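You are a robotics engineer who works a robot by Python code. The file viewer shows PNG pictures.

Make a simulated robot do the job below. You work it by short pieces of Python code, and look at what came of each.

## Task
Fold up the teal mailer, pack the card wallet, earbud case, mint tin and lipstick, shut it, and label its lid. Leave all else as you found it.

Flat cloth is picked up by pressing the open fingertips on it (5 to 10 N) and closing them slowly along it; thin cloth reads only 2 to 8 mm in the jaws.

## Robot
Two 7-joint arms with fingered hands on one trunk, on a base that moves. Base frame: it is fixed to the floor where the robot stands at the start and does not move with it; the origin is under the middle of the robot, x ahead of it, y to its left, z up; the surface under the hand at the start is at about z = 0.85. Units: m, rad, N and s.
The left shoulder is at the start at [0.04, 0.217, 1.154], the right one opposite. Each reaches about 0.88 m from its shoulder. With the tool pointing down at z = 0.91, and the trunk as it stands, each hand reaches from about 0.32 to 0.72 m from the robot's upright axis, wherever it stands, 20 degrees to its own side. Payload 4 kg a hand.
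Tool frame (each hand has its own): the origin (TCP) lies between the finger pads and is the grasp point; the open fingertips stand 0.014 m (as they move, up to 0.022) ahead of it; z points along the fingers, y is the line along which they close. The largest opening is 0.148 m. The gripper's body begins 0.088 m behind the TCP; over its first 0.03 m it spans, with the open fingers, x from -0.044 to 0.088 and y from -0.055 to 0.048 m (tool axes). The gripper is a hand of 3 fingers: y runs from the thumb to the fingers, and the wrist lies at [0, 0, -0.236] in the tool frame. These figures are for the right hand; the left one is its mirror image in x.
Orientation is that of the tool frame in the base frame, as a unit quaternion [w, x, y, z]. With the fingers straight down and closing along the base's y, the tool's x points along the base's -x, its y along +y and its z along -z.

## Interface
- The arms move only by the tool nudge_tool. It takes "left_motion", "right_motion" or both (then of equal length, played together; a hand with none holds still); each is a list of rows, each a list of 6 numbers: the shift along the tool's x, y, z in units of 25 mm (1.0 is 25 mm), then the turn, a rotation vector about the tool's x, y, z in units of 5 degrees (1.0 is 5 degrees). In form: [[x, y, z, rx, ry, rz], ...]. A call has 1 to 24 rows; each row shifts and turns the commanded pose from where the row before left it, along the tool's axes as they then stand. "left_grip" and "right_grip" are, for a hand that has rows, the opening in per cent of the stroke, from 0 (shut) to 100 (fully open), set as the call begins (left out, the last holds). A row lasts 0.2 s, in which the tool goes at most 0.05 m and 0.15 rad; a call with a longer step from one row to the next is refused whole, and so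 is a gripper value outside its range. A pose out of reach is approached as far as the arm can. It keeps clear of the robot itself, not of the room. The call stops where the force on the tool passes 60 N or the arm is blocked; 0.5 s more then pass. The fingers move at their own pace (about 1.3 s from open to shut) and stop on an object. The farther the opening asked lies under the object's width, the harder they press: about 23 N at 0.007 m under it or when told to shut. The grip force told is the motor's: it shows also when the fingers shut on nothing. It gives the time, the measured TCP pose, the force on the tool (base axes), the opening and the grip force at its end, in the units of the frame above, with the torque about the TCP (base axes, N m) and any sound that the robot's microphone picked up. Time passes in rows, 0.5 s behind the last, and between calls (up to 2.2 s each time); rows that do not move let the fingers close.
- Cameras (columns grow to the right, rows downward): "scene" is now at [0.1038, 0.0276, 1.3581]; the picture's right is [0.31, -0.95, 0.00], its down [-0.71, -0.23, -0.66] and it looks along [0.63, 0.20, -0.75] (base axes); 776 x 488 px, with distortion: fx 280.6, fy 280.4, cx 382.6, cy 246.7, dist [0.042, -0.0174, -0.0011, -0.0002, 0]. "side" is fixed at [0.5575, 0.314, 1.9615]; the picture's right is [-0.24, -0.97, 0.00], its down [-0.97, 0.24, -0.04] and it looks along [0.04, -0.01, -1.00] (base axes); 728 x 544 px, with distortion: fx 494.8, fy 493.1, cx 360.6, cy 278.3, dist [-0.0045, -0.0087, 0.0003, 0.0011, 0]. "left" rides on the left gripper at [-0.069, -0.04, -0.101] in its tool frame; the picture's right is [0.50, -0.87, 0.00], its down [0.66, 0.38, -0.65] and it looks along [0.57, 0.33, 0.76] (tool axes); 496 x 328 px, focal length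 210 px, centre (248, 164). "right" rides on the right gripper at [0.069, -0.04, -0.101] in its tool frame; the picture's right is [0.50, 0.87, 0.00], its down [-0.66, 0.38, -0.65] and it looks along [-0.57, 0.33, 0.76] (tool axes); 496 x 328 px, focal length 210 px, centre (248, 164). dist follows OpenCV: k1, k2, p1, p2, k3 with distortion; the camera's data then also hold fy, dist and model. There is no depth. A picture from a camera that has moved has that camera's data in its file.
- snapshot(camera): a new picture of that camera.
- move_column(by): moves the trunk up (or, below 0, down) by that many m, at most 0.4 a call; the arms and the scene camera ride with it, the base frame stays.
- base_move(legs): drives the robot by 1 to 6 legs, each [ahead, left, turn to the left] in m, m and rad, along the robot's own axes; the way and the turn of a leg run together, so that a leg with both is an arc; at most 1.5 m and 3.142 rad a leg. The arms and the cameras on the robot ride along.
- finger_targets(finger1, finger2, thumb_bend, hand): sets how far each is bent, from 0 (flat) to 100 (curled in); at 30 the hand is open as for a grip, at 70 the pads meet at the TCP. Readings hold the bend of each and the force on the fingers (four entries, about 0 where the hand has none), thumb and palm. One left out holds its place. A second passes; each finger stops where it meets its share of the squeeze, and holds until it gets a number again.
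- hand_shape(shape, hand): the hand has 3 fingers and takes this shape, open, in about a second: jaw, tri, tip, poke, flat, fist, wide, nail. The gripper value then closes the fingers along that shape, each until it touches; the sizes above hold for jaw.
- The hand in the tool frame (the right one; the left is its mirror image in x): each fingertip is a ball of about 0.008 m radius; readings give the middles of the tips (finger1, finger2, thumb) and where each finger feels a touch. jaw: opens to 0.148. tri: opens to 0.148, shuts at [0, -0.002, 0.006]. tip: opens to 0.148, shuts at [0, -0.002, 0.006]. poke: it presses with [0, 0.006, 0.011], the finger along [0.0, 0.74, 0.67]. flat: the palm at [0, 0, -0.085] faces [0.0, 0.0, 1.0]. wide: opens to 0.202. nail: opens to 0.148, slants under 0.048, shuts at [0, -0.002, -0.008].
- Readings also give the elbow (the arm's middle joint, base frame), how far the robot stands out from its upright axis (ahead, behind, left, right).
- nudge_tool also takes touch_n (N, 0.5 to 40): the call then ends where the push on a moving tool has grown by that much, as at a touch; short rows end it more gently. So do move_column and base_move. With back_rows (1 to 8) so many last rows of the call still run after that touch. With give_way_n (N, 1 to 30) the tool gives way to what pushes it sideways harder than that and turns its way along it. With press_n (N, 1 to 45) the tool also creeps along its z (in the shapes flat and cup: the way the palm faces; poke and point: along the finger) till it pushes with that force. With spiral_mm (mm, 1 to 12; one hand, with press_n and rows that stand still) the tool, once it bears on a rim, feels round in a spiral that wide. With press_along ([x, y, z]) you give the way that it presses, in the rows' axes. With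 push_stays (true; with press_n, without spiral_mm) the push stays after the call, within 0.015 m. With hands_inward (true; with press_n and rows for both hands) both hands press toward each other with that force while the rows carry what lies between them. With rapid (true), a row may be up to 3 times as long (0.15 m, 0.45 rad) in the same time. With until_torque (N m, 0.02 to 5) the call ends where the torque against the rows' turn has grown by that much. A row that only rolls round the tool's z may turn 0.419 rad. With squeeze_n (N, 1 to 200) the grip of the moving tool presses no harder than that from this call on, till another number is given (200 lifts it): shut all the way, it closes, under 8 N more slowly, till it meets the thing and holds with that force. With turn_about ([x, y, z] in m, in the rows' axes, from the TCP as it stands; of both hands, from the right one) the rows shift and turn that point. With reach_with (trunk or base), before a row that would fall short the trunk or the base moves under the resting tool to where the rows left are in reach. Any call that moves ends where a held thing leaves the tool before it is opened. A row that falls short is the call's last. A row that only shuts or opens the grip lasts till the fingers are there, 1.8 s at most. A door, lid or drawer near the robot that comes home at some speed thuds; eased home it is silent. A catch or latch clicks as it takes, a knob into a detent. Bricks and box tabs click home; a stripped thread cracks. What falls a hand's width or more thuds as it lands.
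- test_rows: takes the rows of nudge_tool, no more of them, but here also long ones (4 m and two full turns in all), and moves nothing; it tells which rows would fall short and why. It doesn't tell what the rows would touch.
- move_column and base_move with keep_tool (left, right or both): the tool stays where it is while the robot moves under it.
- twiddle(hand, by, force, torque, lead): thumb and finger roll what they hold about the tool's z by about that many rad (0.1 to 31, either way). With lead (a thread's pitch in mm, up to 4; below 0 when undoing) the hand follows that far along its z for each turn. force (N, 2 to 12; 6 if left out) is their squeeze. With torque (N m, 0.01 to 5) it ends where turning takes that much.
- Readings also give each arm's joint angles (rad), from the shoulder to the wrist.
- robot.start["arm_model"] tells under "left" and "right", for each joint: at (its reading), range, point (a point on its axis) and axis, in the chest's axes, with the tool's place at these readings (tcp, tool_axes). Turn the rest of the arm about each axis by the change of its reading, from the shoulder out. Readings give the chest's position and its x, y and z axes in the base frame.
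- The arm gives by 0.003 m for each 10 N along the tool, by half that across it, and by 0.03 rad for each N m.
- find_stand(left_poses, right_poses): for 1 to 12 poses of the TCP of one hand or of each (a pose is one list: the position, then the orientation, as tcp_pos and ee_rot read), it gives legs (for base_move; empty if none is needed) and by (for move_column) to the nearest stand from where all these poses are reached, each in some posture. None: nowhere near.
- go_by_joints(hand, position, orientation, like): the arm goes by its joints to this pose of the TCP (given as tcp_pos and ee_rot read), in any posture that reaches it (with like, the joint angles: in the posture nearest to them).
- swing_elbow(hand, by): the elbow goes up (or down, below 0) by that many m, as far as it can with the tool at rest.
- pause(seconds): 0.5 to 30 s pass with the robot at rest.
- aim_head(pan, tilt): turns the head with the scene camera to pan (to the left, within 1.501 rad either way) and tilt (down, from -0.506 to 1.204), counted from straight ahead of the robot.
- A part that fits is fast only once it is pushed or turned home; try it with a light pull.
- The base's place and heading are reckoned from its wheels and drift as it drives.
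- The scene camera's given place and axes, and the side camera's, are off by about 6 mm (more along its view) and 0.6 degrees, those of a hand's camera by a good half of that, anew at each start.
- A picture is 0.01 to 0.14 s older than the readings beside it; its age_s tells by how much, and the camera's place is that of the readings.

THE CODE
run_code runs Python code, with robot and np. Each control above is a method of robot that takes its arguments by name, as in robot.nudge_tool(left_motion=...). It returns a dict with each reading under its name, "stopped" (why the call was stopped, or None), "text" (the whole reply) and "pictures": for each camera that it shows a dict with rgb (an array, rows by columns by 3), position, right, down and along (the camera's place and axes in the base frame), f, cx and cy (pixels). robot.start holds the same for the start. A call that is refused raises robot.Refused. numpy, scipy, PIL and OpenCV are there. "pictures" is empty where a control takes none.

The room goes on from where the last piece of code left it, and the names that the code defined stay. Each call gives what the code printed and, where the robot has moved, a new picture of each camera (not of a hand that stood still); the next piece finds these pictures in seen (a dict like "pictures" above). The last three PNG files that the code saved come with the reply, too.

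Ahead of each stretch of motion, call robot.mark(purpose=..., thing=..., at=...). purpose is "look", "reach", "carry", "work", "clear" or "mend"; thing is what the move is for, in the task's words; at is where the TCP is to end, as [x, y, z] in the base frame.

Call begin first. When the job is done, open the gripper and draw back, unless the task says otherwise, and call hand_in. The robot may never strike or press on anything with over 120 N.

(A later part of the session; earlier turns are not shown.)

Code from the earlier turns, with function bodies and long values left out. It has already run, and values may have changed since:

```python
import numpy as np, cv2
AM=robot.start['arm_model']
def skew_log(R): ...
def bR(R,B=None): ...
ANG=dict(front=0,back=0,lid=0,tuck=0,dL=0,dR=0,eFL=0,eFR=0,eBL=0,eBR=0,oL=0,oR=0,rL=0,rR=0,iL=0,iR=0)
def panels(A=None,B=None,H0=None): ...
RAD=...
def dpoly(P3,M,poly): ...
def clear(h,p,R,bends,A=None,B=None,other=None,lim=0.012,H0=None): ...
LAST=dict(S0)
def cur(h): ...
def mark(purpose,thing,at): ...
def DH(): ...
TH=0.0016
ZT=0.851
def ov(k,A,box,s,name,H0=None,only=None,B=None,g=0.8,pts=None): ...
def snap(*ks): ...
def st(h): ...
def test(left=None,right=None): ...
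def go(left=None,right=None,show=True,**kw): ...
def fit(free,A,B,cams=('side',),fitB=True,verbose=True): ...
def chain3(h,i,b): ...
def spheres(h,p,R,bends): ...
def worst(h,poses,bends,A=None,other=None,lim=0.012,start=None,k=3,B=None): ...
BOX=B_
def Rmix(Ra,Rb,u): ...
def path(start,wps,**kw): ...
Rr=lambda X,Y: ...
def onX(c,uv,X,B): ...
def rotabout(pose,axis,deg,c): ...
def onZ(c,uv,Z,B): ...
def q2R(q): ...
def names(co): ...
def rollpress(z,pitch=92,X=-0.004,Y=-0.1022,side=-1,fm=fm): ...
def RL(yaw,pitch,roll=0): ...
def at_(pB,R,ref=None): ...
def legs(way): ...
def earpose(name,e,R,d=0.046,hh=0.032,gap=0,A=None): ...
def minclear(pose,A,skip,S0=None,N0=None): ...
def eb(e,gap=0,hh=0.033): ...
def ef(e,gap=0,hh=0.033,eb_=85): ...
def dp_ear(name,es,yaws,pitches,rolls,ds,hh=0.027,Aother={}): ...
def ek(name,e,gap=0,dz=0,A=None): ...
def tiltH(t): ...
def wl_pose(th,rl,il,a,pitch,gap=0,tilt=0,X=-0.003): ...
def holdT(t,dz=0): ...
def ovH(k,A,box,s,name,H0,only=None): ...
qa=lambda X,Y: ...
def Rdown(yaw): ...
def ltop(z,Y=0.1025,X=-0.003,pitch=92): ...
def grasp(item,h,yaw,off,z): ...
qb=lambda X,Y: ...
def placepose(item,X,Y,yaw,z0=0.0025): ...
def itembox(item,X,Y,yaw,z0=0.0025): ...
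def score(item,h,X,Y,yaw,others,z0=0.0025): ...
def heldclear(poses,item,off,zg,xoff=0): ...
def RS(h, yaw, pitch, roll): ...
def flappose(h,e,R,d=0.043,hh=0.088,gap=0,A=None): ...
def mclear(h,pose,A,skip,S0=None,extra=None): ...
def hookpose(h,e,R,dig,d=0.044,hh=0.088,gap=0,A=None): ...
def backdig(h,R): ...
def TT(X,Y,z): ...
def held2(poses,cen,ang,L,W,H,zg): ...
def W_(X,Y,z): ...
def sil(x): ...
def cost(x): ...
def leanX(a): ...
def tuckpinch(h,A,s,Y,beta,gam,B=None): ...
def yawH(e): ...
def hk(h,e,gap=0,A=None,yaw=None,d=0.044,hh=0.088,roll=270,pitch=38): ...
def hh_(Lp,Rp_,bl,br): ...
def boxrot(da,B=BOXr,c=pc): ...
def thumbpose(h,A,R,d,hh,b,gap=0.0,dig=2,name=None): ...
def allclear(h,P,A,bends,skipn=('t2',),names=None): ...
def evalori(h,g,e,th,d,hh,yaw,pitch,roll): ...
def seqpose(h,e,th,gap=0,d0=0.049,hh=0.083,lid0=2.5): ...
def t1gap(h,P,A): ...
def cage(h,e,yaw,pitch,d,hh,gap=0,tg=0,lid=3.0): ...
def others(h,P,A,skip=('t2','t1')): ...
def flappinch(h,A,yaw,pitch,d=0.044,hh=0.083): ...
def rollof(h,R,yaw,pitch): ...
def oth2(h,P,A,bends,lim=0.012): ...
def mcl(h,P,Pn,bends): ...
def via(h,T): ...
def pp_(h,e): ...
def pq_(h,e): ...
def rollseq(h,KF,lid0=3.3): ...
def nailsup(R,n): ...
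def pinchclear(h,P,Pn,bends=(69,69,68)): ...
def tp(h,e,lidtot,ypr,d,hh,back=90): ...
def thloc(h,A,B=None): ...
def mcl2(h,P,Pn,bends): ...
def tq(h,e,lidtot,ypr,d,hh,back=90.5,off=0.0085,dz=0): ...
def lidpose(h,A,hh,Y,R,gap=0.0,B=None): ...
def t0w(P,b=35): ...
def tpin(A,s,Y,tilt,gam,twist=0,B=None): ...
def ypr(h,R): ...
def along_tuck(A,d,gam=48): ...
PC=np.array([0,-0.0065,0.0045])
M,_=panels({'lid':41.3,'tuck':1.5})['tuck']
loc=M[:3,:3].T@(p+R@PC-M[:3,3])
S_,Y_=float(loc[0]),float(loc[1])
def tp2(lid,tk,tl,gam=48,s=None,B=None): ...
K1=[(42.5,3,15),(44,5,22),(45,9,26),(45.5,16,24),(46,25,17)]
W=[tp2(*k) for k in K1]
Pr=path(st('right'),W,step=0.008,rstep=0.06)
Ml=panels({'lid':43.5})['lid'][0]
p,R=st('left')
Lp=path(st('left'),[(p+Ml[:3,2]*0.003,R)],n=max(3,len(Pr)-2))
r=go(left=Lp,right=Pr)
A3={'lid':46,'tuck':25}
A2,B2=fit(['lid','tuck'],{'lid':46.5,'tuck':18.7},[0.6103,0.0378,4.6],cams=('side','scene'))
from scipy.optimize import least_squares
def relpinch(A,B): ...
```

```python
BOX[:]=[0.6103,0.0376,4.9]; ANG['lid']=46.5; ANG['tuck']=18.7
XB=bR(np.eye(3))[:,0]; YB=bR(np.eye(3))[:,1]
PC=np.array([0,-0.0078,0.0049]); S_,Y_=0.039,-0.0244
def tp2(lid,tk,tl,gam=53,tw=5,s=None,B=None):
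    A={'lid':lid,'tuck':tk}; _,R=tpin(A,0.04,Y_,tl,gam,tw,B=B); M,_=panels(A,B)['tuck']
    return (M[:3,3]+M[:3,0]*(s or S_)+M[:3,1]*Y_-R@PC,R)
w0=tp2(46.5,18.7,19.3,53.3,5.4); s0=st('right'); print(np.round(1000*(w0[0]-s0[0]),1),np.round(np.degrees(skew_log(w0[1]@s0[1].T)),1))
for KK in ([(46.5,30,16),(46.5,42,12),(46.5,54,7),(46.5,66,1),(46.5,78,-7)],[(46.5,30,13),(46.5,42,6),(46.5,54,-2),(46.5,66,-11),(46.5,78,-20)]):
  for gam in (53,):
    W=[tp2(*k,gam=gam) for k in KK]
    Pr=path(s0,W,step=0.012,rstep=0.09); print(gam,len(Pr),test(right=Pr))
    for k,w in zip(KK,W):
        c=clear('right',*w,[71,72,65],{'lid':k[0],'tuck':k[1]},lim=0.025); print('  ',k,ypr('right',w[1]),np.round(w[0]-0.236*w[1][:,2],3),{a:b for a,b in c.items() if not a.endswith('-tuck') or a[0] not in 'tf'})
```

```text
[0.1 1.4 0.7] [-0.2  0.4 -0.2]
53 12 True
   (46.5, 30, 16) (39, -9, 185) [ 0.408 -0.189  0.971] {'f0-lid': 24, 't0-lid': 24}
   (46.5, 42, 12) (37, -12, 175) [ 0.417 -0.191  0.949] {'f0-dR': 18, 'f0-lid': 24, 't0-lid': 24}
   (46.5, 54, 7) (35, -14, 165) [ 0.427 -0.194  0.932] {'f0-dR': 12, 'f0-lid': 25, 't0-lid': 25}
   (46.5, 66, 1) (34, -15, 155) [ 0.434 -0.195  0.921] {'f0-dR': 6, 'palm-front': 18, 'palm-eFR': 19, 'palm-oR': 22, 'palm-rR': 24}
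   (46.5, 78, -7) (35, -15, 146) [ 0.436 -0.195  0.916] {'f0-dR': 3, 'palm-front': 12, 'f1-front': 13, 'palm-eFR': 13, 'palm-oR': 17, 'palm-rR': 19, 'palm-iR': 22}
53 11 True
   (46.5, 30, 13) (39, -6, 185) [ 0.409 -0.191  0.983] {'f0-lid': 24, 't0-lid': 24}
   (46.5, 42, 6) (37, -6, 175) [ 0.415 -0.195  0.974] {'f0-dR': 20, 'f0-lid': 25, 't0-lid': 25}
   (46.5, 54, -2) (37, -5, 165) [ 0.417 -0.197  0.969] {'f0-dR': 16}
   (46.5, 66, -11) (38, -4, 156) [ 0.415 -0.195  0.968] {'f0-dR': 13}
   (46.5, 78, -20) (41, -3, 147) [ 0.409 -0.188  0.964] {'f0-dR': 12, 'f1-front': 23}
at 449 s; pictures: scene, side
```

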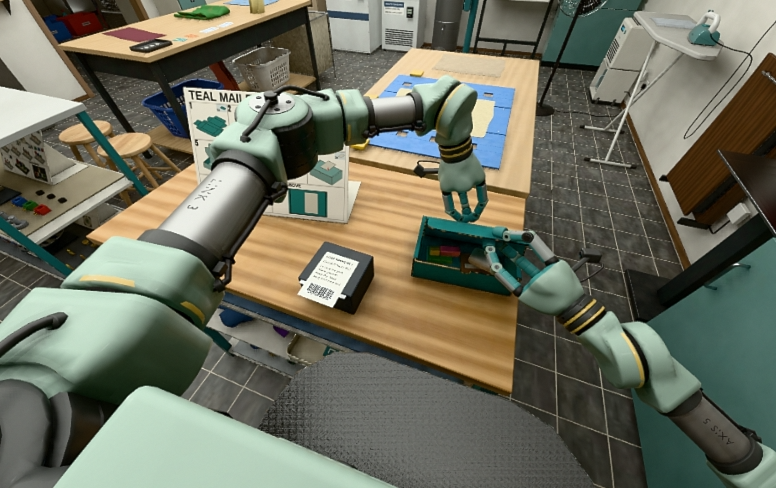

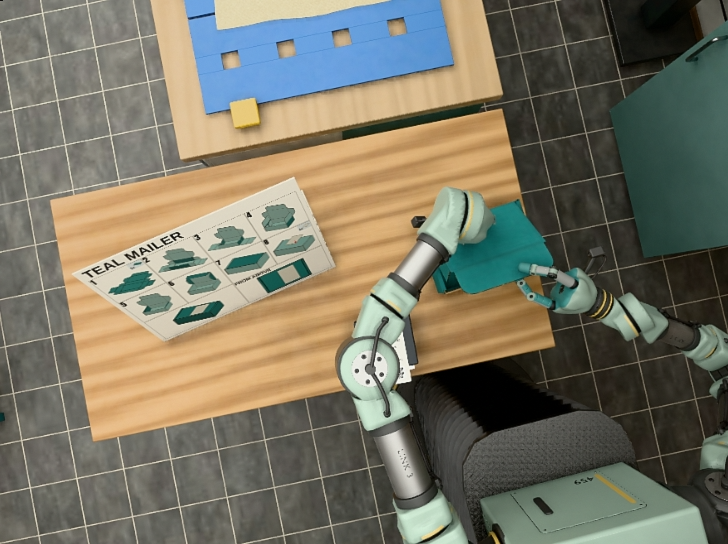

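```python
print(RAD['right'])
for b in (70,60,50,40,30,20,10,0): print(b,np.round(chain3('right',0,b),3).tolist())
for k in [(46.5,66,1),(46.5,66,-11),(46.5,72,-20),(46.5,72,-35)]:
    w=tp2(*k); print(k,ypr('right',w[1]))
    for b in (60,50,40,30):
        c=clear('right',*w,[b,b,65],{'lid':k[0],'tuck':k[1]},lim=0.012); print('    ',b,{a:v for a,v in c.items() if a not in('t2-tuck','f2-tuck')})
```

```text
[array([0.866, 0.5  , 0.   ]), array([-0.866,  0.5  ,  0.   ]), array([ 0., -1.,  0.])]
70 [[0.032, 0.019, -0.095], [0.036, 0.021, -0.043], [0.024, 0.014, -0.016], [0.006, 0.004, 0.006]]
60 [[0.032, 0.019, -0.095], [0.046, 0.027, -0.045], [0.038, 0.022, -0.015], [0.023, 0.013, 0.006]]
50 [[0.032, 0.019, -0.095], [0.055, 0.032, -0.048], [0.051, 0.03, -0.014], [0.039, 0.023, 0.006]]
40 [[0.032, 0.019, -0.095], [0.057, 0.033, -0.048], [0.059, 0.034, -0.016], [0.055, 0.032, 0.006]]
30 [[0.032, 0.019, -0.095], [0.058, 0.034, -0.048], [0.068, 0.039, -0.018], [0.071, 0.041, 0.006]]
20 [[0.032, 0.019, -0.095], [0.049, 0.029, -0.045], [0.056, 0.032, -0.014], [0.058, 0.034, 0.009]]
10 [[0.032, 0.019, -0.095], [0.041, 0.024, -0.043], [0.044, 0.025, -0.011], [0.045, 0.026, 0.012]]
0 [[0.032, 0.019, -0.095], [0.032, 0.019, -0.04], [0.032, 0.019, -0.007], [0.032, 0.019, 0.015]]
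(46.5, 66, 1) (34, -15, 155)
     60 {'f0-dR': -5, 't0-tuck': 9, 'f0-tuck': 12}
     50 {'f0-dR': -8, 't0-lid': 6, 'f0-lid': 7}
     40 {'f0-dR': -10, 't0-lid': -3, 'f0-lid': 0, 't1-front': 12}
     30 {'f0-dR': -8, 'f0-lid': -7, 't0-lid': -6, 't1-front': 9}
(46.5, 66, -11) (38, -4, 156)
     60 {'f0-dR': 4, 'f0-tuck': 9, 't0-tuck': 9}
     50 {'f0-dR': -6, 't0-lid': 9, 'f0-lid': 10}
     40 {'f0-dR': -10, 't0-lid': 1, 'f0-lid': 3}
     30 {'f0-dR': -10, 't0-lid': -8, 'f0-lid': -4, 't0-dR': 11}
(46.5, 72, -20) (41, 1, 151)
     60 {'f0-tuck': 3, 'f0-dR': 6, 't0-tuck': 9}
     50 {'f0-dR': -6, 'f0-lid': 9, 't0-lid': 9, 'f0-tuck': 9}
     40 {'f0-dR': -8, 't0-lid': 0, 'f0-lid': 2, 't1-front': 7, 'f1-front': 11, 'f0-tuck': 12}
     30 {'f0-dR': -10, 't0-lid': -9, 'f0-lid': -5, 't0-dR': 6, 't1-front': 12}
(46.5, 72, -35) (47, 14, 151)
     60 {'f0-tuck': -9, 't0-tuck': 7, 't1-tuck': 10}
     50 {'f0-tuck': -1, 'f0-dR': 0, 'f0-lid': 11, 't0-lid': 12}
     40 {'f0-dR': -6, 't0-lid': 3, 'f0-tuck': 3, 'f0-lid': 4, 't0-dR': 12}
     30 {'f0-dR': -9, 't0-lid': -5, 'f0-lid': -2, 't0-dR': -2, 'f0-tuck': 7}
at 449 s; pictures: none, as the robot has not moved
```

```python
TB=np.array([0,-0.0145,0.005])
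def thp(lid,tk,R,s=0.039,Y=None,B=None,gap=0.0,back=None):
    A={'lid':lid,'tuck':tk}
    if back: A['back']=back
    M,_=panels(A,B)['tuck']; n=M[:3,2]
    off=max(0.0068,nailsup(R,n))+0.00125+gap
    return (M[:3,3]+M[:3,:3]@np.array([s,Y_ if Y is None else Y,-off])-R@TB,R)
def Rt(lid,tk,tl,gam,tw=0): return tpin({'lid':lid,'tuck':tk},0.04,0,tl,gam,tw)[1]
KK=[(46.5,30,15),(46.5,42,9),(46.5,54,2),(46.5,66,-6)]
W=[tp2(*k) for k in KK]
K3=[(46.5,68,-12,42,3,60),(46.5,72,-22,28,0,56),(46.5,78,-38,16,0,50),(46.5,86,-60,10,0,45),(46.5,96,-85,10,0,42),(55,102,-105,10,0,42),(64,105,-120,10,0,42)]
W3=[]
for lid,tk,tl,gam,tw,b in K3:
    w=thp(lid,tk,Rt(lid,tk,tl,gam,tw)); W3.append(w)
    c=clear('right',*w,[b,b,65],{'lid':lid,'tuck':tk},other=('left',*cur('left'),[70,70,70]),lim=0.015)
    print((lid,tk,tl,gam,b),ypr('right',w[1]),np.round(w[0]-0.236*w[1][:,2],3),{a:v for a,v in c.items() if a not in('t2-tuck',)})
Pr=path(st('right'),W+W3,step=0.02,rstep=0.13); print(len(Pr),test(right=Pr[:24]))
```

```text
(46.5, 68, -12, 42, 60) (49, -8, 160) [ 0.381 -0.167  0.951] {'f2-tuck': 5, 'f0-tuck': 9, 't0-tuck': 9, 't1-tuck': 11, 'f0-dR': 12, 'f1-tuck': 14}
(46.5, 72, -22, 28, 56) (64, -5, 166) [ 0.339 -0.118  0.959] {'f2-tuck': 6, 'f0-tuck': 8, 't1-tuck': 12, 't0-tuck': 12}
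(46.5, 78, -38, 16, 50) (77, 3, 171) [ 0.314 -0.067  0.988] {'f2-tuck': 7, 'f0-tuck': 8, 't0-tuck': 12}
(46.5, 86, -60, 10, 45) (85, 16, 173) [ 0.314 -0.035  1.04 ] {'f0-tuck': 5, 't0-tuck': 6, 'f2-tuck': 8}
(46.5, 96, -85, 10, 42) (89, 31, 171) [ 0.336 -0.017  1.093] {'t0-tuck': 8, 'f2-tuck': 9, 'f0-tuck': 13}
(55, 102, -105, 10, 42) (93, 36, 168) [ 0.34  -0.002  1.09 ] {'f2-tuck': 7, 't0-front': 13, 't1-front': 14}
(64, 105, -120, 10, 42) (96, 39, 167) [0.344 0.009 1.076] {'f2-tuck': 4, 't2-front': 12, 't0-front': 14}
right hand would fall short: row 12, 13, 14, 15, 16, 17, 18, 19, 20, 21 (row 12: the arm would meet the robot's body; short by 0.001 m and 0.122 rad; another posture of the arm reaches the last pose; with reach_with the robot looks for a place from which the rows are in reach)
right fingertips at the last pose, as now bent (base frame): [[0.531, -0.001, 0.925], [0.531, 0.009, 0.924], [0.541, 0.007, 0.937]]
21 False
at 449 s; pictures: scene, side
```

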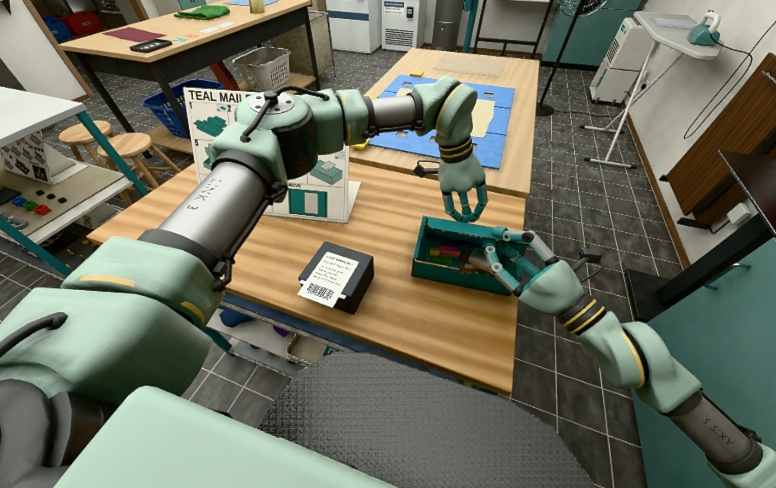

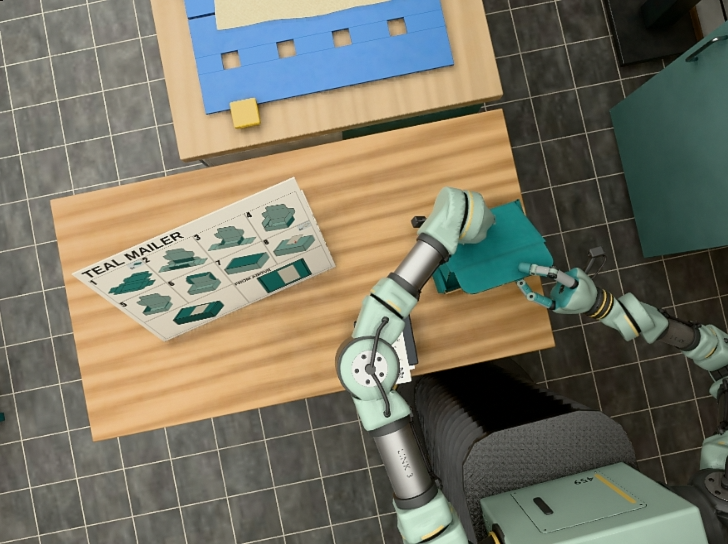

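```python
import itertools,time
BS=[62,56,50,44,38,30]
SPH={}
for b in BS:
    S,N=spheres('right',np.zeros(3),np.eye(3),[b,b,65]); SPH[b]=(S,N)
S0_,N0_=SPH[50]
i0=np.isin(N0_,('f0','t0')); i1=np.isin(N0_,('f1','t1')); ir=np.isin(N0_,('palm','wrist','cam')); it=np.where(N0_=='f2')[0][:13]
ALL=np.vstack([SPH[b][0][i0] for b in BS]+[SPH[b][0][i1] for b in BS]+[S0_[ir],S0_[it]]); n0=i0.sum(); nb=len(BS)
def evalR(lid,tk,Rs,s=0.039):
    A={'lid':lid,'tuck':tk}; Pn=panels(A); out=[]
    Ps=np.array([thp(lid,tk,R,s)[0] for R in Rs]); X=(Ps[:,None,:]+np.einsum('rij,kj->rki',Rs,ALL[:,:3])).reshape(-1,3); rad=np.tile(ALL[:,3],len(Rs))
    d=X[:,2]-ZT-rad
    for n in('lid','tuck','dR','oR','rR','front'): d=np.minimum(d,dpoly(X,*Pn[n])-rad-TH/2)
    d=d.reshape(len(Rs),-1)
    c0=d[:,:n0*nb].reshape(len(Rs),nb,n0).min(2); c1=d[:,n0*nb:2*n0*nb].reshape(len(Rs),nb,n0).min(2); cr=d[:,2*n0*nb:].min(1)
    v=np.einsum('rji,j->ri',Rs,Pn['tuck'][0][:3,2])
    return c0,c1,cr,v
YAW=np.arange(30,91,6); PIT=np.arange(-12,55,6); ROL=np.arange(140,251,10)
GR=list(itertools.product(range(len(YAW)),range(len(PIT)),range(len(ROL))))
RsG=np.array([RS('right',YAW[a],PIT[b],ROL[c]) for a,b,c in GR])
STG=[(46.5,66),(46.5,72),(46.5,78),(46.5,84),(46.5,90),(46.5,96),(51,100),(56,102),(60,104),(64,105)]
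t0=time.time(); EV=[]
for lid,tk in STG:
    parts=[evalR(lid,tk,RsG[i:i+300]) for i in range(0,len(RsG),300)]
    EV.append([np.concatenate(x) for x in zip(*parts)])
print(time.time()-t0)
```

```text
38.339691400527954
at 449 s; pictures: none, as the robot has not moved
```

```python
import heapq
IDX={g:i for i,g in enumerate(GR)}
def search(ymax,cmin=0.005,padv=(0.7,0.6,0.5,0.3,0,-1,-1,-1,-1,-1)):
    ok=[];pen=[]
    ya=np.array([YAW[g[0]] for g in GR]); pi=np.array([PIT[g[1]] for g in GR])
    for k,(c0,c1,cr,v) in enumerate(EV):
        base=(c1.max(1)>cmin)&(cr>0.002)&(v[:,1]>padv[k])&(ya<=ymax(pi))
        ok.append(base[:,None]&(c0>cmin)); pen.append(np.clip(0.012-np.minimum(c0,c1.max(1)[:,None]),0,1)*300)
    st0=(0,IDX[(1,1,2)],0); print('start ok',ok[0][st0[1],0])
    Q=[(0,st0,None)]; par={}
    while Q:
        c,u,pu=heapq.heappop(Q)
        if u in par: continue
        par[u]=pu; k,i,b=u
        if k==len(STG)-1:
            o=[]
            while u: o.append(u); u=par[u]
            return o[::-1]
        g=GR[i]; nbs=[((k+1,i,b),0.5),((k,i,b+1),0.5),((k,i,b-1),1.5)]
        for d in itertools.product((-1,0,1),repeat=3):
            j=IDX.get((g[0]+d[0],g[1]+d[1],g[2]+d[2]))
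            if j is not None and j!=i: nbs.append(((k,j,b),np.linalg.norm(np.array(d)*[1,1,1.4])))
        for w,cc in nbs:
            if 0<=w[2]<nb and w not in par and ok[w[0]][w[1],w[2]]: heapq.heappush(Q,(c+cc+pen[w[0]][w[1],w[2]],w,u))
for name,f in (('54',lambda p:54+0*p),('60',lambda p:60+0*p),('66',lambda p:66+0*p),('60+',lambda p:60+np.clip(p,0,40)*0.6)):
    o=search(f); print(name)
    if o:
        for k,i,b in o:
            g=GR[i]; c0,c1,cr,v=EV[k]; print('  ',STG[k],YAW[g[0]],PIT[g[1]],ROL[g[2]],'b0',BS[b],round(1000*c0[i,b]),'c1',np.round(1000*c1[i]).astype(int),round(1000*cr[i]),np.round(v[i],2))
```

```text
start ok False
54
   (46.5, 66) 36 -6 160 b0 62 3 c1 [ 8 15 23 21 19 21] 9 [-0.01  0.99  0.14]
   (46.5, 66) 42 0 170 b0 62 10 c1 [ 5 12 20 29 31 34] 11 [0.14 0.95 0.27]
   (46.5, 66) 48 6 180 b0 62 10 c1 [ 1  8 17 25 34 45] 12 [0.27 0.88 0.4 ]
   (46.5, 66) 48 6 180 b0 56 15 c1 [ 1  8 17 25 34 45] 12 [0.27 0.88 0.4 ]
   (46.5, 66) 54 12 190 b0 56 15 c1 [-2  5 12 20 28 38] 13 [0.38 0.77 0.51]
   (46.5, 66) 54 12 190 b0 50 20 c1 [-2  5 12 20 28 38] 13 [0.38 0.77 0.51]
   (46.5, 66) 54 18 190 b0 50 17 c1 [-2  6 14 22 30 40] 13 [0.37 0.71 0.6 ]
   (46.5, 72) 54 18 190 b0 50 15 c1 [-2  6 15 22 30 41] 14 [0.41 0.64 0.65]
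   (46.5, 78) 54 18 190 b0 50 14 c1 [ 0  8 16 24 32 42] 15 [0.45 0.55 0.7 ]
   (46.5, 84) 54 18 190 b0 50 13 c1 [ 2 10 18 26 33 44] 16 [0.48 0.46 0.74]
   (46.5, 90) 54 18 190 b0 50 12 c1 [ 5 12 20 28 36 46] 16 [0.51 0.37 0.78]
   (46.5, 90) 54 24 200 b0 50 13 c1 [ 9 15 22 29 36 46] 16 [0.54 0.2  0.82]
   (46.5, 90) 54 30 210 b0 50 15 c1 [12 18 24 30 37 45] 16 [0.52 0.02 0.86]
   (46.5, 96) 54 30 210 b0 50 11 c1 [14 20 26 33 39 48] 15 [ 0.5  -0.08  0.86]
   (46.5, 96) 54 36 220 b0 50 16 c1 [17 22 28 33 39 46] 14 [ 0.42 -0.24  0.88]
   (46.5, 96) 54 36 230 b0 50 18 c1 [17 23 28 33 39 46] 13 [ 0.38 -0.31  0.88]
   (51, 100) 54 36 230 b0 50 12 c1 [19 24 29 34 40 47] 11 [ 0.3  -0.43  0.85]
   (56, 102) 54 36 230 b0 50 13 c1 [19 24 30 35 40 47] 9 [ 0.23 -0.53  0.82]
   (60, 104) 54 36 230 b0 50 15 c1 [19 24 29 34 39 46] 8 [ 0.17 -0.6   0.78]
   (64, 105) 54 36 230 b0 50 16 c1 [14 19 24 30 35 42] 6 [ 0.12 -0.66  0.74]
start ok False
60
   (46.5, 66) 36 -6 160 b0 62 3 c1 [ 8 15 23 21 19 21] 9 [-0.01  0.99  0.14]
   (46.5, 66) 42 0 170 b0 62 10 c1 [ 5 12 20 29 31 34] 11 [0.14 0.95 0.27]
   (46.5, 66) 48 6 180 b0 62 10 c1 [ 1  8 17 25 34 45] 12 [0.27 0.88 0.4 ]
   (46.5, 66) 48 6 180 b0 56 15 c1 [ 1  8 17 25 34 45] 12 [0.27 0.88 0.4 ]
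   (46.5, 66) 54 12 190 b0 56 15 c1 [-2  5 12 20 28 38] 13 [0.38 0.77 0.51]
   (46.5, 66) 54 12 190 b0 50 20 c1 [-2  5 12 20 28 38] 13 [0.38 0.77 0.51]
   (46.5, 66) 54 18 190 b0 50 17 c1 [-2  6 14 22 30 40] 13 [0.37 0.71 0.6 ]
   (46.5, 72) 54 18 190 b0 50 15 c1 [-2  6 15 22 30 41] 14 [0.41 0.64 0.65]
   (46.5, 78) 54 18 190 b0 50 14 c1 [ 0  8 16 24 32 42] 15 [0.45 0.55 0.7 ]
   (46.5, 84) 54 18 190 b0 50 13 c1 [ 2 10 18 26 33 44] 16 [0.48 0.46 0.74]
   (46.5, 84) 60 24 200 b0 50 14 c1 [ 4 10 16 22 28 36] 17 [0.47 0.3  0.83]
   (46.5, 90) 60 24 200 b0 50 13 c1 [ 7 12 18 24 30 39] 17 [0.47 0.2  0.86]
   (46.5, 90) 60 30 210 b0 50 16 c1 [10 15 20 25 31 38] 16 [0.45 0.04 0.89]
   (46.5, 96) 60 30 210 b0 50 12 c1 [12 17 22 28 33 40] 16 [ 0.43 -0.06  0.9 ]
   (46.5, 96) 60 36 220 b0 50 17 c1 [15 19 24 28 33 39] 15 [ 0.35 -0.21  0.91]
   (46.5, 96) 60 36 220 b0 44 13 c1 [15 19 24 28 33 39] 15 [ 0.35 -0.21  0.91]
   (51, 100) 60 36 220 b0 44 10 c1 [16 21 26 31 35 42] 13 [ 0.29 -0.34  0.89]
   (56, 102) 60 36 220 b0 44 14 c1 [18 22 27 32 37 43] 11 [ 0.23 -0.45  0.86]
   (60, 104) 60 36 220 b0 44 16 c1 [18 22 26 30 35 41] 9 [ 0.18 -0.53  0.83]
   (64, 105) 60 36 220 b0 44 18 c1 [11 15 20 25 29 35] 8 [ 0.14 -0.6   0.79]
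start ok False
66
   (46.5, 66) 36 -6 160 b0 62 3 c1 [ 8 15 23 21 19 21] 9 [-0.01  0.99  0.14]
   (46.5, 66) 42 0 170 b0 62 10 c1 [ 5 12 20 29 31 34] 11 [0.14 0.95 0.27]
   (46.5, 66) 48 6 180 b0 62 10 c1 [ 1  8 17 25 34 45] 12 [0.27 0.88 0.4 ]
   (46.5, 66) 48 6 180 b0 56 15 c1 [ 1  8 17 25 34 45] 12 [0.27 0.88 0.4 ]
   (46.5, 66) 54 12 190 b0 56 15 c1 [-2  5 12 20 28 38] 13 [0.38 0.77 0.51]
   (46.5, 66) 54 12 190 b0 50 20 c1 [-2  5 12 20 28 38] 13 [0.38 0.77 0.51]
   (46.5, 66) 54 18 190 b0 50 17 c1 [-2  6 14 22 30 40] 13 [0.37 0.71 0.6 ]
   (46.5, 72) 54 18 190 b0 50 15 c1 [-2  6 15 22 30 41] 14 [0.41 0.64 0.65]
   (46.5, 78) 54 18 190 b0 50 14 c1 [ 0  8 16 24 32 42] 15 [0.45 0.55 0.7 ]
   (46.5, 84) 54 18 190 b0 50 13 c1 [ 2 10 18 26 33 44] 16 [0.48 0.46 0.74]
   (46.5, 84) 60 24 200 b0 50 14 c1 [ 4 10 16 22 28 36] 17 [0.47 0.3  0.83]
   (46.5, 90) 60 24 200 b0 50 13 c1 [ 7 12 18 24 30 39] 17 [0.47 0.2  0.86]
   (46.5, 90) 66 30 210 b0 50 16 c1 [ 8 12 16 20 24 30] 17 [0.38 0.06 0.92]
   (46.5, 96) 66 30 210 b0 50 12 c1 [10 14 18 22 27 32] 16 [ 0.35 -0.04  0.93]
   (46.5, 96) 66 36 220 b0 50 18 c1 [12 16 19 23 27 32] 15 [ 0.28 -0.18  0.94]
   (51, 100) 66 36 220 b0 50 11 c1 [14 18 21 25 29 34] 14 [ 0.21 -0.31  0.93]
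   (56, 102) 66 36 220 b0 50 12 c1 [15 19 22 26 30 35] 12 [ 0.15 -0.41  0.9 ]
   (60, 104) 66 36 220 b0 50 14 c1 [16 19 23 26 30 34] 10 [ 0.1  -0.5   0.86]
   (64, 105) 66 36 220 b0 50 15 c1 [ 9 12 16 19 23 28] 8 [ 0.05 -0.56  0.83]
start ok False
60+
   (46.5, 66) 36 -6 160 b0 62 3 c1 [ 8 15 23 21 19 21] 9 [-0.01  0.99  0.14]
   (46.5, 66) 42 0 170 b0 62 10 c1 [ 5 12 20 29 31 34] 11 [0.14 0.95 0.27]
   (46.5, 66) 48 6 180 b0 62 10 c1 [ 1  8 17 25 34 45] 12 [0.27 0.88 0.4 ]
   (46.5, 66) 48 6 180 b0 56 15 c1 [ 1  8 17 25 34 45] 12 [0.27 0.88 0.4 ]
   (46.5, 66) 54 12 190 b0 56 15 c1 [-2  5 12 20 28 38] 13 [0.38 0.77 0.51]
   (46.5, 66) 54 12 190 b0 50 20 c1 [-2  5 12 20 28 38] 13 [0.38 0.77 0.51]
   (46.5, 66) 54 18 190 b0 50 17 c1 [-2  6 14 22 30 40] 13 [0.37 0.71 0.6 ]
   (46.5, 72) 54 18 190 b0 50 15 c1 [-2  6 15 22 30 41] 14 [0.41 0.64 0.65]
   (46.5, 78) 54 18 190 b0 50 14 c1 [ 0  8 16 24 32 42] 15 [0.45 0.55 0.7 ]
   (46.5, 84) 54 18 190 b0 50 13 c1 [ 2 10 18 26 33 44] 16 [0.48 0.46 0.74]
   (46.5, 84) 60 24 200 b0 50 14 c1 [ 4 10 16 22 28 36] 17 [0.47 0.3  0.83]
   (46.5, 90) 60 24 200 b0 50 13 c1 [ 7 12 18 24 30 39] 17 [0.47 0.2  0.86]
   (46.5, 90) 66 30 210 b0 50 16 c1 [ 8 12 16 20 24 30] 17 [0.38 0.06 0.92]
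   (46.5, 96) 66 30 210 b0 50 12 c1 [10 14 18 22 27 32] 16 [ 0.35 -0.04  0.93]
   (46.5, 96) 72 36 220 b0 50 19 c1 [10 12 15 18 21 24] 16 [ 0.21 -0.14  0.97]
   (51, 100) 72 36 220 b0 50 12 c1 [11 14 17 19 22 26] 14 [ 0.13 -0.27  0.95]
   (56, 102) 72 36 220 b0 50 13 c1 [12 15 17 20 23 26] 12 [ 0.07 -0.37  0.93]
   (60, 104) 72 36 220 b0 50 15 c1 [13 15 18 20 23 26] 11 [ 0.01 -0.45  0.89]
   (64, 105) 72 36 220 b0 50 17 c1 [ 7 10 12 15 18 21] 9 [-0.04 -0.52  0.86]
at 449 s; pictures: none, as the robot has not moved
```

```python
print(ypr('left',st('left')[1]),np.round(st('left')[1],2))
Ml=panels()['lid'][0]
def lidc(h,P,bends,A=None,B=None):
    M=panels(A,B)['lid'][0]; S,N=spheres(h,*P,bends); q=(S[:,:3]-M[:3,3])@M[:3,:3]; d=-q[:,2]-S[:,3]-TH/2
    o={}
    for n in ('t0','t1','t2','f0','f1','f2','cam','palm'):
        i=np.where(N==n)[0]; j=i[d[i].argmin()]; o[n]=(round(1000*d[j],1),round(1000*q[j,0]),round(1000*q[j,1]))
    return o
print(lidc('left',cur('left'),[71,70,70]))
for roll in (225,235,335,345):
    R=RS('left',0,68,roll); P=lidpose('left',{},0.018,-0.022,R); print(roll,np.round(R[:,1],2),np.round(P[0],3),np.linalg.norm(P[0]-0.236*R[:,2]-[0.095,0.27,1.16]).round(3),lidc('left',P,[70,70,70]))
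for k,gam,tw in [((46.5,70,-8),52,8),((46.5,70,-13),50,10),((46.5,70,-13),46,12)]:
    w=tp2(*k,gam=gam,tw=tw); print(k,gam,tw,ypr('right',w[1]))
    for b in (71,62,58):
        c=clear('right',*w,[b,b,65],{'lid':k[0],'tuck':k[1]},lim=0.014); print('    ',b,{a:v for a,v in c.items() if a not in('t2-tuck','f2-tuck')})
```

```text
(-2, 70, 285) [[ 0.31 -0.95  0.02]
 [-0.89 -0.3  -0.34]
 [ 0.33  0.09 -0.94]]
{'t0': (np.float64(0.9), 41, 17), 't1': (np.float64(5.8), 42, 6), 't2': (np.float64(10.0), 33, 14), 'f0': (np.float64(1.1), 48, 25), 'f1': (np.float64(10.9), 49, 2), 'f2': (np.float64(17.2), 35, 18), 'cam': (np.float64(66.4), 72, 127), 'palm': (np.float64(51.1), 127, 58)}
225 [-0.76  0.59 -0.26] [0.678 0.021 0.943] 0.597 {'t0': (np.float64(4.7), 12, -18), 't1': (np.float64(1.4), 20, -26), 't2': (np.float64(10.7), 12, -29), 'f0': (np.float64(8.7), 13, -9), 'f1': (np.float64(2.0), 30, -25), 'f2': (np.float64(18.1), 16, -29), 'cam': (np.float64(117.4), 42, 36), 'palm': (np.float64(49.1), 102, 24)}
235 [-0.86  0.46 -0.21] [0.677 0.021 0.942] 0.597 {'t0': (np.float64(3.2), 12, -18), 't1': (np.float64(1.3), 20, -27), 't2': (np.float64(10.4), 11, -28), 'f0': (np.float64(6.3), 15, -8), 'f1': (np.float64(2.5), 30, -27), 'f2': (np.float64(17.8), 14, -27), 'cam': (np.float64(110.1), 18, 51), 'palm': (np.float64(48.6), 96, 33)}
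335 [-0.35 -0.87  0.34] [0.678 0.021 0.943] 0.598 {'t0': (np.float64(1.5), 20, -25), 't1': (np.float64(10.2), 13, -29), 't2': (np.float64(6.2), 10, -17), 'f0': (np.float64(1.6), 30, -23), 'f1': (np.float64(19.2), 16, -32), 'f2': (np.float64(11.4), 13, -12), 'cam': (np.float64(18.7), 102, 82), 'palm': (np.float64(50.1), 99, 28)}
345 [-0.18 -0.91  0.36] [0.678 0.021 0.943] 0.597 {'t0': (np.float64(1.4), 20, -26), 't1': (np.float64(10.1), 12, -29), 't2': (np.float64(4.7), 11, -17), 'f0': (np.float64(2.0), 30, -25), 'f1': (np.float64(19.4), 14, -31), 'f2': (np.float64(9.4), 15, -11), 'cam': (np.float64(13.3), 113, 73), 'palm': (np.float64(49.7), 102, 24)}
(46.5, 70, -8) 52 8 (38, -9, 150)
     71 {'t0-tuck': 1, 'f0-tuck': 2, 't1-tuck': 3, 'f1-tuck': 6, 'f0-dR': 10}
     62 {'f0-dR': 3, 't0-tuck': 7, 'f0-tuck': 8, 't1-tuck': 12}
     58 {'f0-dR': -1, 'f0-tuck': 10, 't0-tuck': 10, 'f0-lid': 14, 't0-lid': 14}
(46.5, 70, -13) 50 10 (41, -5, 149)
     71 {'f0-tuck': -2, 't0-tuck': 1, 't1-tuck': 3, 'f1-tuck': 5}
     62 {'f0-tuck': 3, 't0-tuck': 6, 'f0-dR': 8, 't1-tuck': 12}
     58 {'f0-dR': 4, 'f0-tuck': 5, 't0-tuck': 8}
(46.5, 70, -13) 46 12 (45, -7, 148)
     71 {'f0-tuck': -2, 't0-tuck': 0, 't1-tuck': 3, 'f1-tuck': 5}
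     62 {'f0-tuck': 2, 't0-tuck': 5, 'f0-dR': 11, 't1-tuck': 13}
     58 {'f0-tuck': 4, 'f0-dR': 6, 't0-tuck': 7}
at 449 s; pictures: scene, side
```

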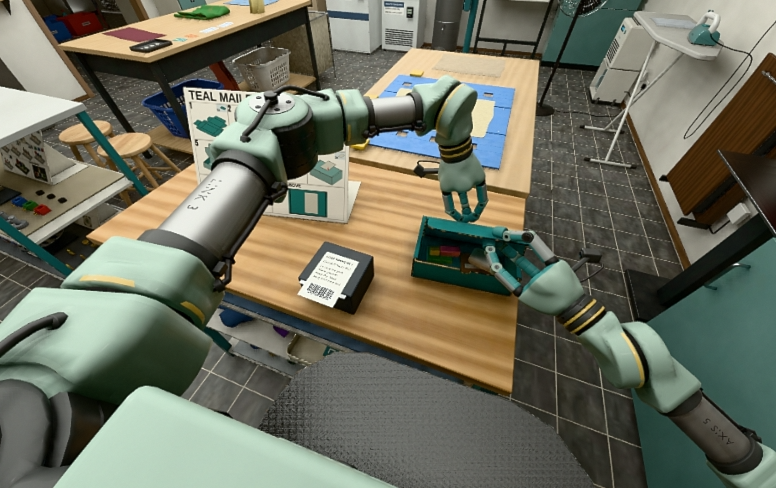

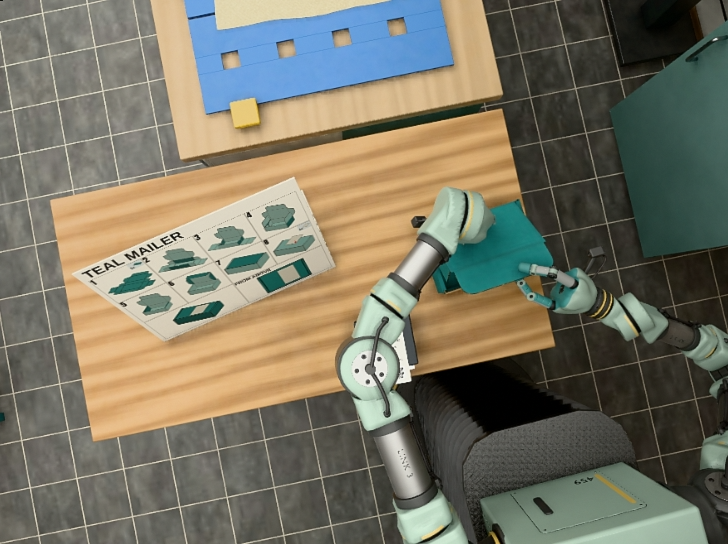

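```python
RH=RS('left',-4,68,248)
PH=lidpose('left',{},0.017,-0.022,RH); print(lidc('left',PH,[70,70,70]))
nin=panels()['lid'][0][:3,2]
cl=min(lidc('left',PH,[70,70,70])[k][0] for k in('t0','t1')); PH=(PH[0]+nin*(cl-0.8)/1000,RH); print(np.round(PH[0],4),lidc('left',PH,[70,70,70]))
s0=st('left')
mid1=(s0[0]*0.75+PH[0]*0.25-nin*0.004,Rmix(s0[1],RH,0.25)); mid2=(s0[0]*0.12+PH[0]*0.88-nin*0.004,Rmix(s0[1],RH,0.9))
Lp=path(s0,[mid1,mid2,PH],step=0.012,rstep=0.135); print(len(Lp),worst('left',Lp,[70,70,70],lim=0.004))
for k,gam,tw in [((46.5,70,-8),50,-4),((46.5,70,-10),48,-5),((46.5,72,-10),47,-8)]:
    w=tp2(*k,gam=gam,tw=tw); print(k,gam,tw,ypr('right',w[1]))
    for b in (71,62,58):
        c=clear('right',*w,[b,b,65],{'lid':k[0],'tuck':k[1]},lim=0.014); print('    ',b,{a:v for a,v in c.items() if a not in('t2-tuck','f2-tuck')})
KK=[(46.5,30,16,53,5),(46.5,42,11,52,4),(46.5,54,4,51,1),(46.5,64,-4,49,-3),(46.5,72,-10,47,-7)]
W=[tp2(*k) for k in KK]
Pr=path(st('right'),W,step=0.008,rstep=0.07); print(len(Pr),test(Lp,[st('right')]*len(Lp)),test(right=Pr))
```

```text
{'t0': (np.float64(1.7), 12, -18), 't1': (np.float64(1.3), 19, -28), 't2': (np.float64(9.6), 9, -27), 'f0': (np.float64(4.2), 15, -8), 'f1': (np.float64(3.4), 29, -29), 'f2': (np.float64(17.2), 12, -26), 'cam': (np.float64(102.3), 16, 61), 'palm': (np.float64(49.8), 97, 29)}
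[0.6772 0.0213 0.9405] {'t0': (np.float64(1.2), 12, -18), 't1': (np.float64(0.8), 19, -28), 't2': (np.float64(9.1), 9, -27), 'f0': (np.float64(3.7), 15, -8), 'f1': (np.float64(2.9), 29, -29), 'f2': (np.float64(16.7), 12, -26), 'cam': (np.float64(101.8), 16, 61), 'palm': (np.float64(49.3), 97, 29)}
7 {'t0-lid': (1, 6), 't1-lid': (1, 6), 'f0-lid': (2, 0), 'f1-lid': (3, 6)}
(46.5, 70, -8) 50 -4 (40, -10, 163)
     71 {'t0-tuck': 2, 't1-tuck': 2, 'f1-tuck': 3, 'f0-tuck': 5, 'f0-dR': 10}
     62 {'f0-dR': 2, 't1-tuck': 8, 'f1-tuck': 11, 't0-tuck': 11, 'f0-tuck': 13}
     58 {'f0-dR': -2, 't1-tuck': 12}
(46.5, 70, -10) 48 -5 (42, -9, 164)
     71 {'t1-tuck': 1, 't0-tuck': 2, 'f1-tuck': 3, 'f0-tuck': 5, 'f0-dR': 13}
     62 {'f0-dR': 5, 't1-tuck': 8, 'f1-tuck': 10, 't0-tuck': 11, 'f0-tuck': 13}
     58 {'f0-dR': 1, 't1-tuck': 11}
(46.5, 72, -10) 47 -8 (43, -11, 166)
     71 {'t1-tuck': 1, 'f1-tuck': 2, 't0-tuck': 3, 'f0-tuck': 5, 'f0-dR': 12}
     62 {'f0-dR': 4, 't1-tuck': 7, 'f1-tuck': 9, 't0-tuck': 12}
     58 {'f0-dR': 0, 't1-tuck': 10, 'f1-tuck': 14}
10 True True
at 449 s; pictures: scene, side
```

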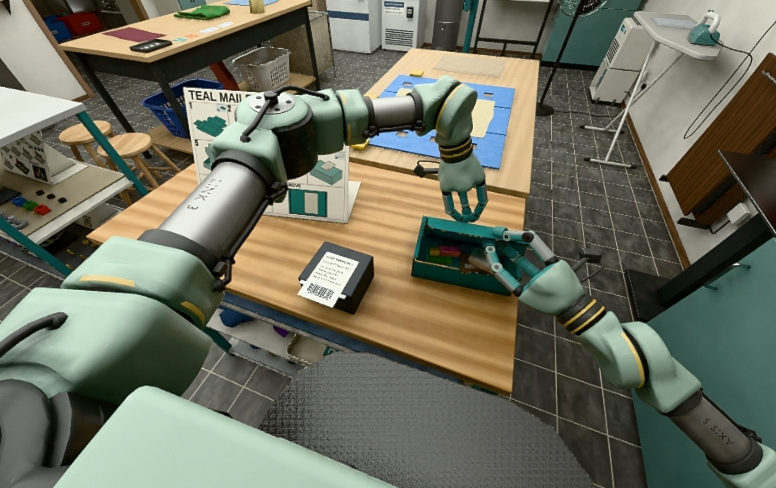

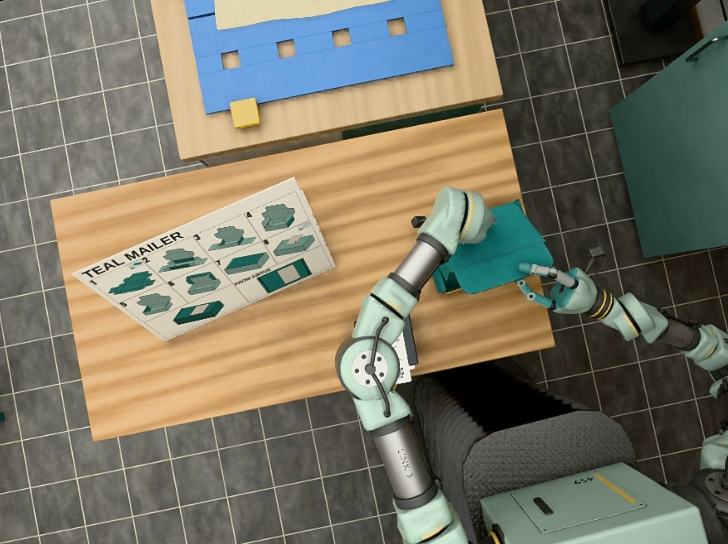

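```python
Pr=path(st('right'),W[:3],step=0.007,rstep=0.06)
Pr=[st('right')]*(len(Lp)-1)+Pr; print(len(Pr))
mark('work','teal mailer tuck flap',W[2][0])
r=go(left=Lp,right=Pr)
print(r['right_fingertips'],r.get('right_touch'),r['right_finger_force'],r['left_finger forces'])
snap('scene','right','side','left')
A2,B2=fit(['lid','tuck'],{'lid':46.5,'tuck':50},BOX,cams=('side','scene'))
print(relpinch(A2,B2)); print(lidc('left',cur('left'),LAST['left_bend'],A2,B2))
ov('right',A2,(0,0,496,328),3,'b.png',B=B2,g=0.6,only=['lid','tuck','dL','dR','front','oR'])
ov('scene',A2,(390,170,570,320),7,'a.png',B=B2,only=['lid','tuck','dL','dR','front','oR','oL','back'])
ov('side',A2,(410,180,580,310),7,'c.png',B=B2,only=['lid','tuck','dL','dR','front','oR','oL'])
```

```text
15
t 452.0 stopped: None
  left p [0.6798, 0.0221, 0.9436] F [2.7, 0.6, 2.0] T [0.0, -0.02, 0.0] gap 0.0001 bend [71.0, 70.0, 70.0] ff [0.1, 0.1, 0.1, 0.0, 0.1, 0.0] q [ 1.58  0.1  -1.67  0.91 -1.64  1.45 -0.06]
  right p [0.539, 0.005, 0.9917] F [-6.6, -0.2, 5.1] T [-0.21, 0.03, 0.1] gap 0.0077 bend [73.0, 71.0, 64.0] ff [0.1, 0.0, 0.0, 0.0, 21.9, 0.1] q [ 0.44  0.8  -0.88  2.05 -2.64 -0.14  0.22]
   left miss mm [2.6 0.8 3.1] deg [-0.1 -0.2  0.1] elbow [0.4577, 0.2867, 1.1826]
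   right miss mm [-2.1  1.3  1.9] deg [-0.1  0.1  0.2] elbow [0.234, -0.4038, 0.9417]
[[0.0021, 0.0008, 0.0041], [-0.0068, -0.0032, 0.0056], [0.0001, -0.017, 0.0052]] [None, None, [-0.002, -0.0132, 0.004]] 23.5 [0.1, 0.1, 0.1, 0.0, 0.1, 0.0]
box [0.6166 0.0386 2.801 ] {'lid': 53.3, 'tuck': 19.6}
(array([ 0.0374, -0.0256,  0.0028]), array([20. , 58.2, 23.9]))
{'t0': (np.float64(3.3), 15, -15), 't1': (np.float64(3.9), 22, -25), 't2': (np.float64(11.0), 11, -25), 'f0': (np.float64(5.9), 18, -6), 'f1': (np.float64(7.1), 31, -27), 'f2': (np.float64(18.9), 13, -23), 'cam': (np.float64(101.6), 8, 66), 'palm': (np.float64(59.6), 94, 31)}
at 452 s; pictures: scene, right, left, side, b.png, a.png, c.png
```

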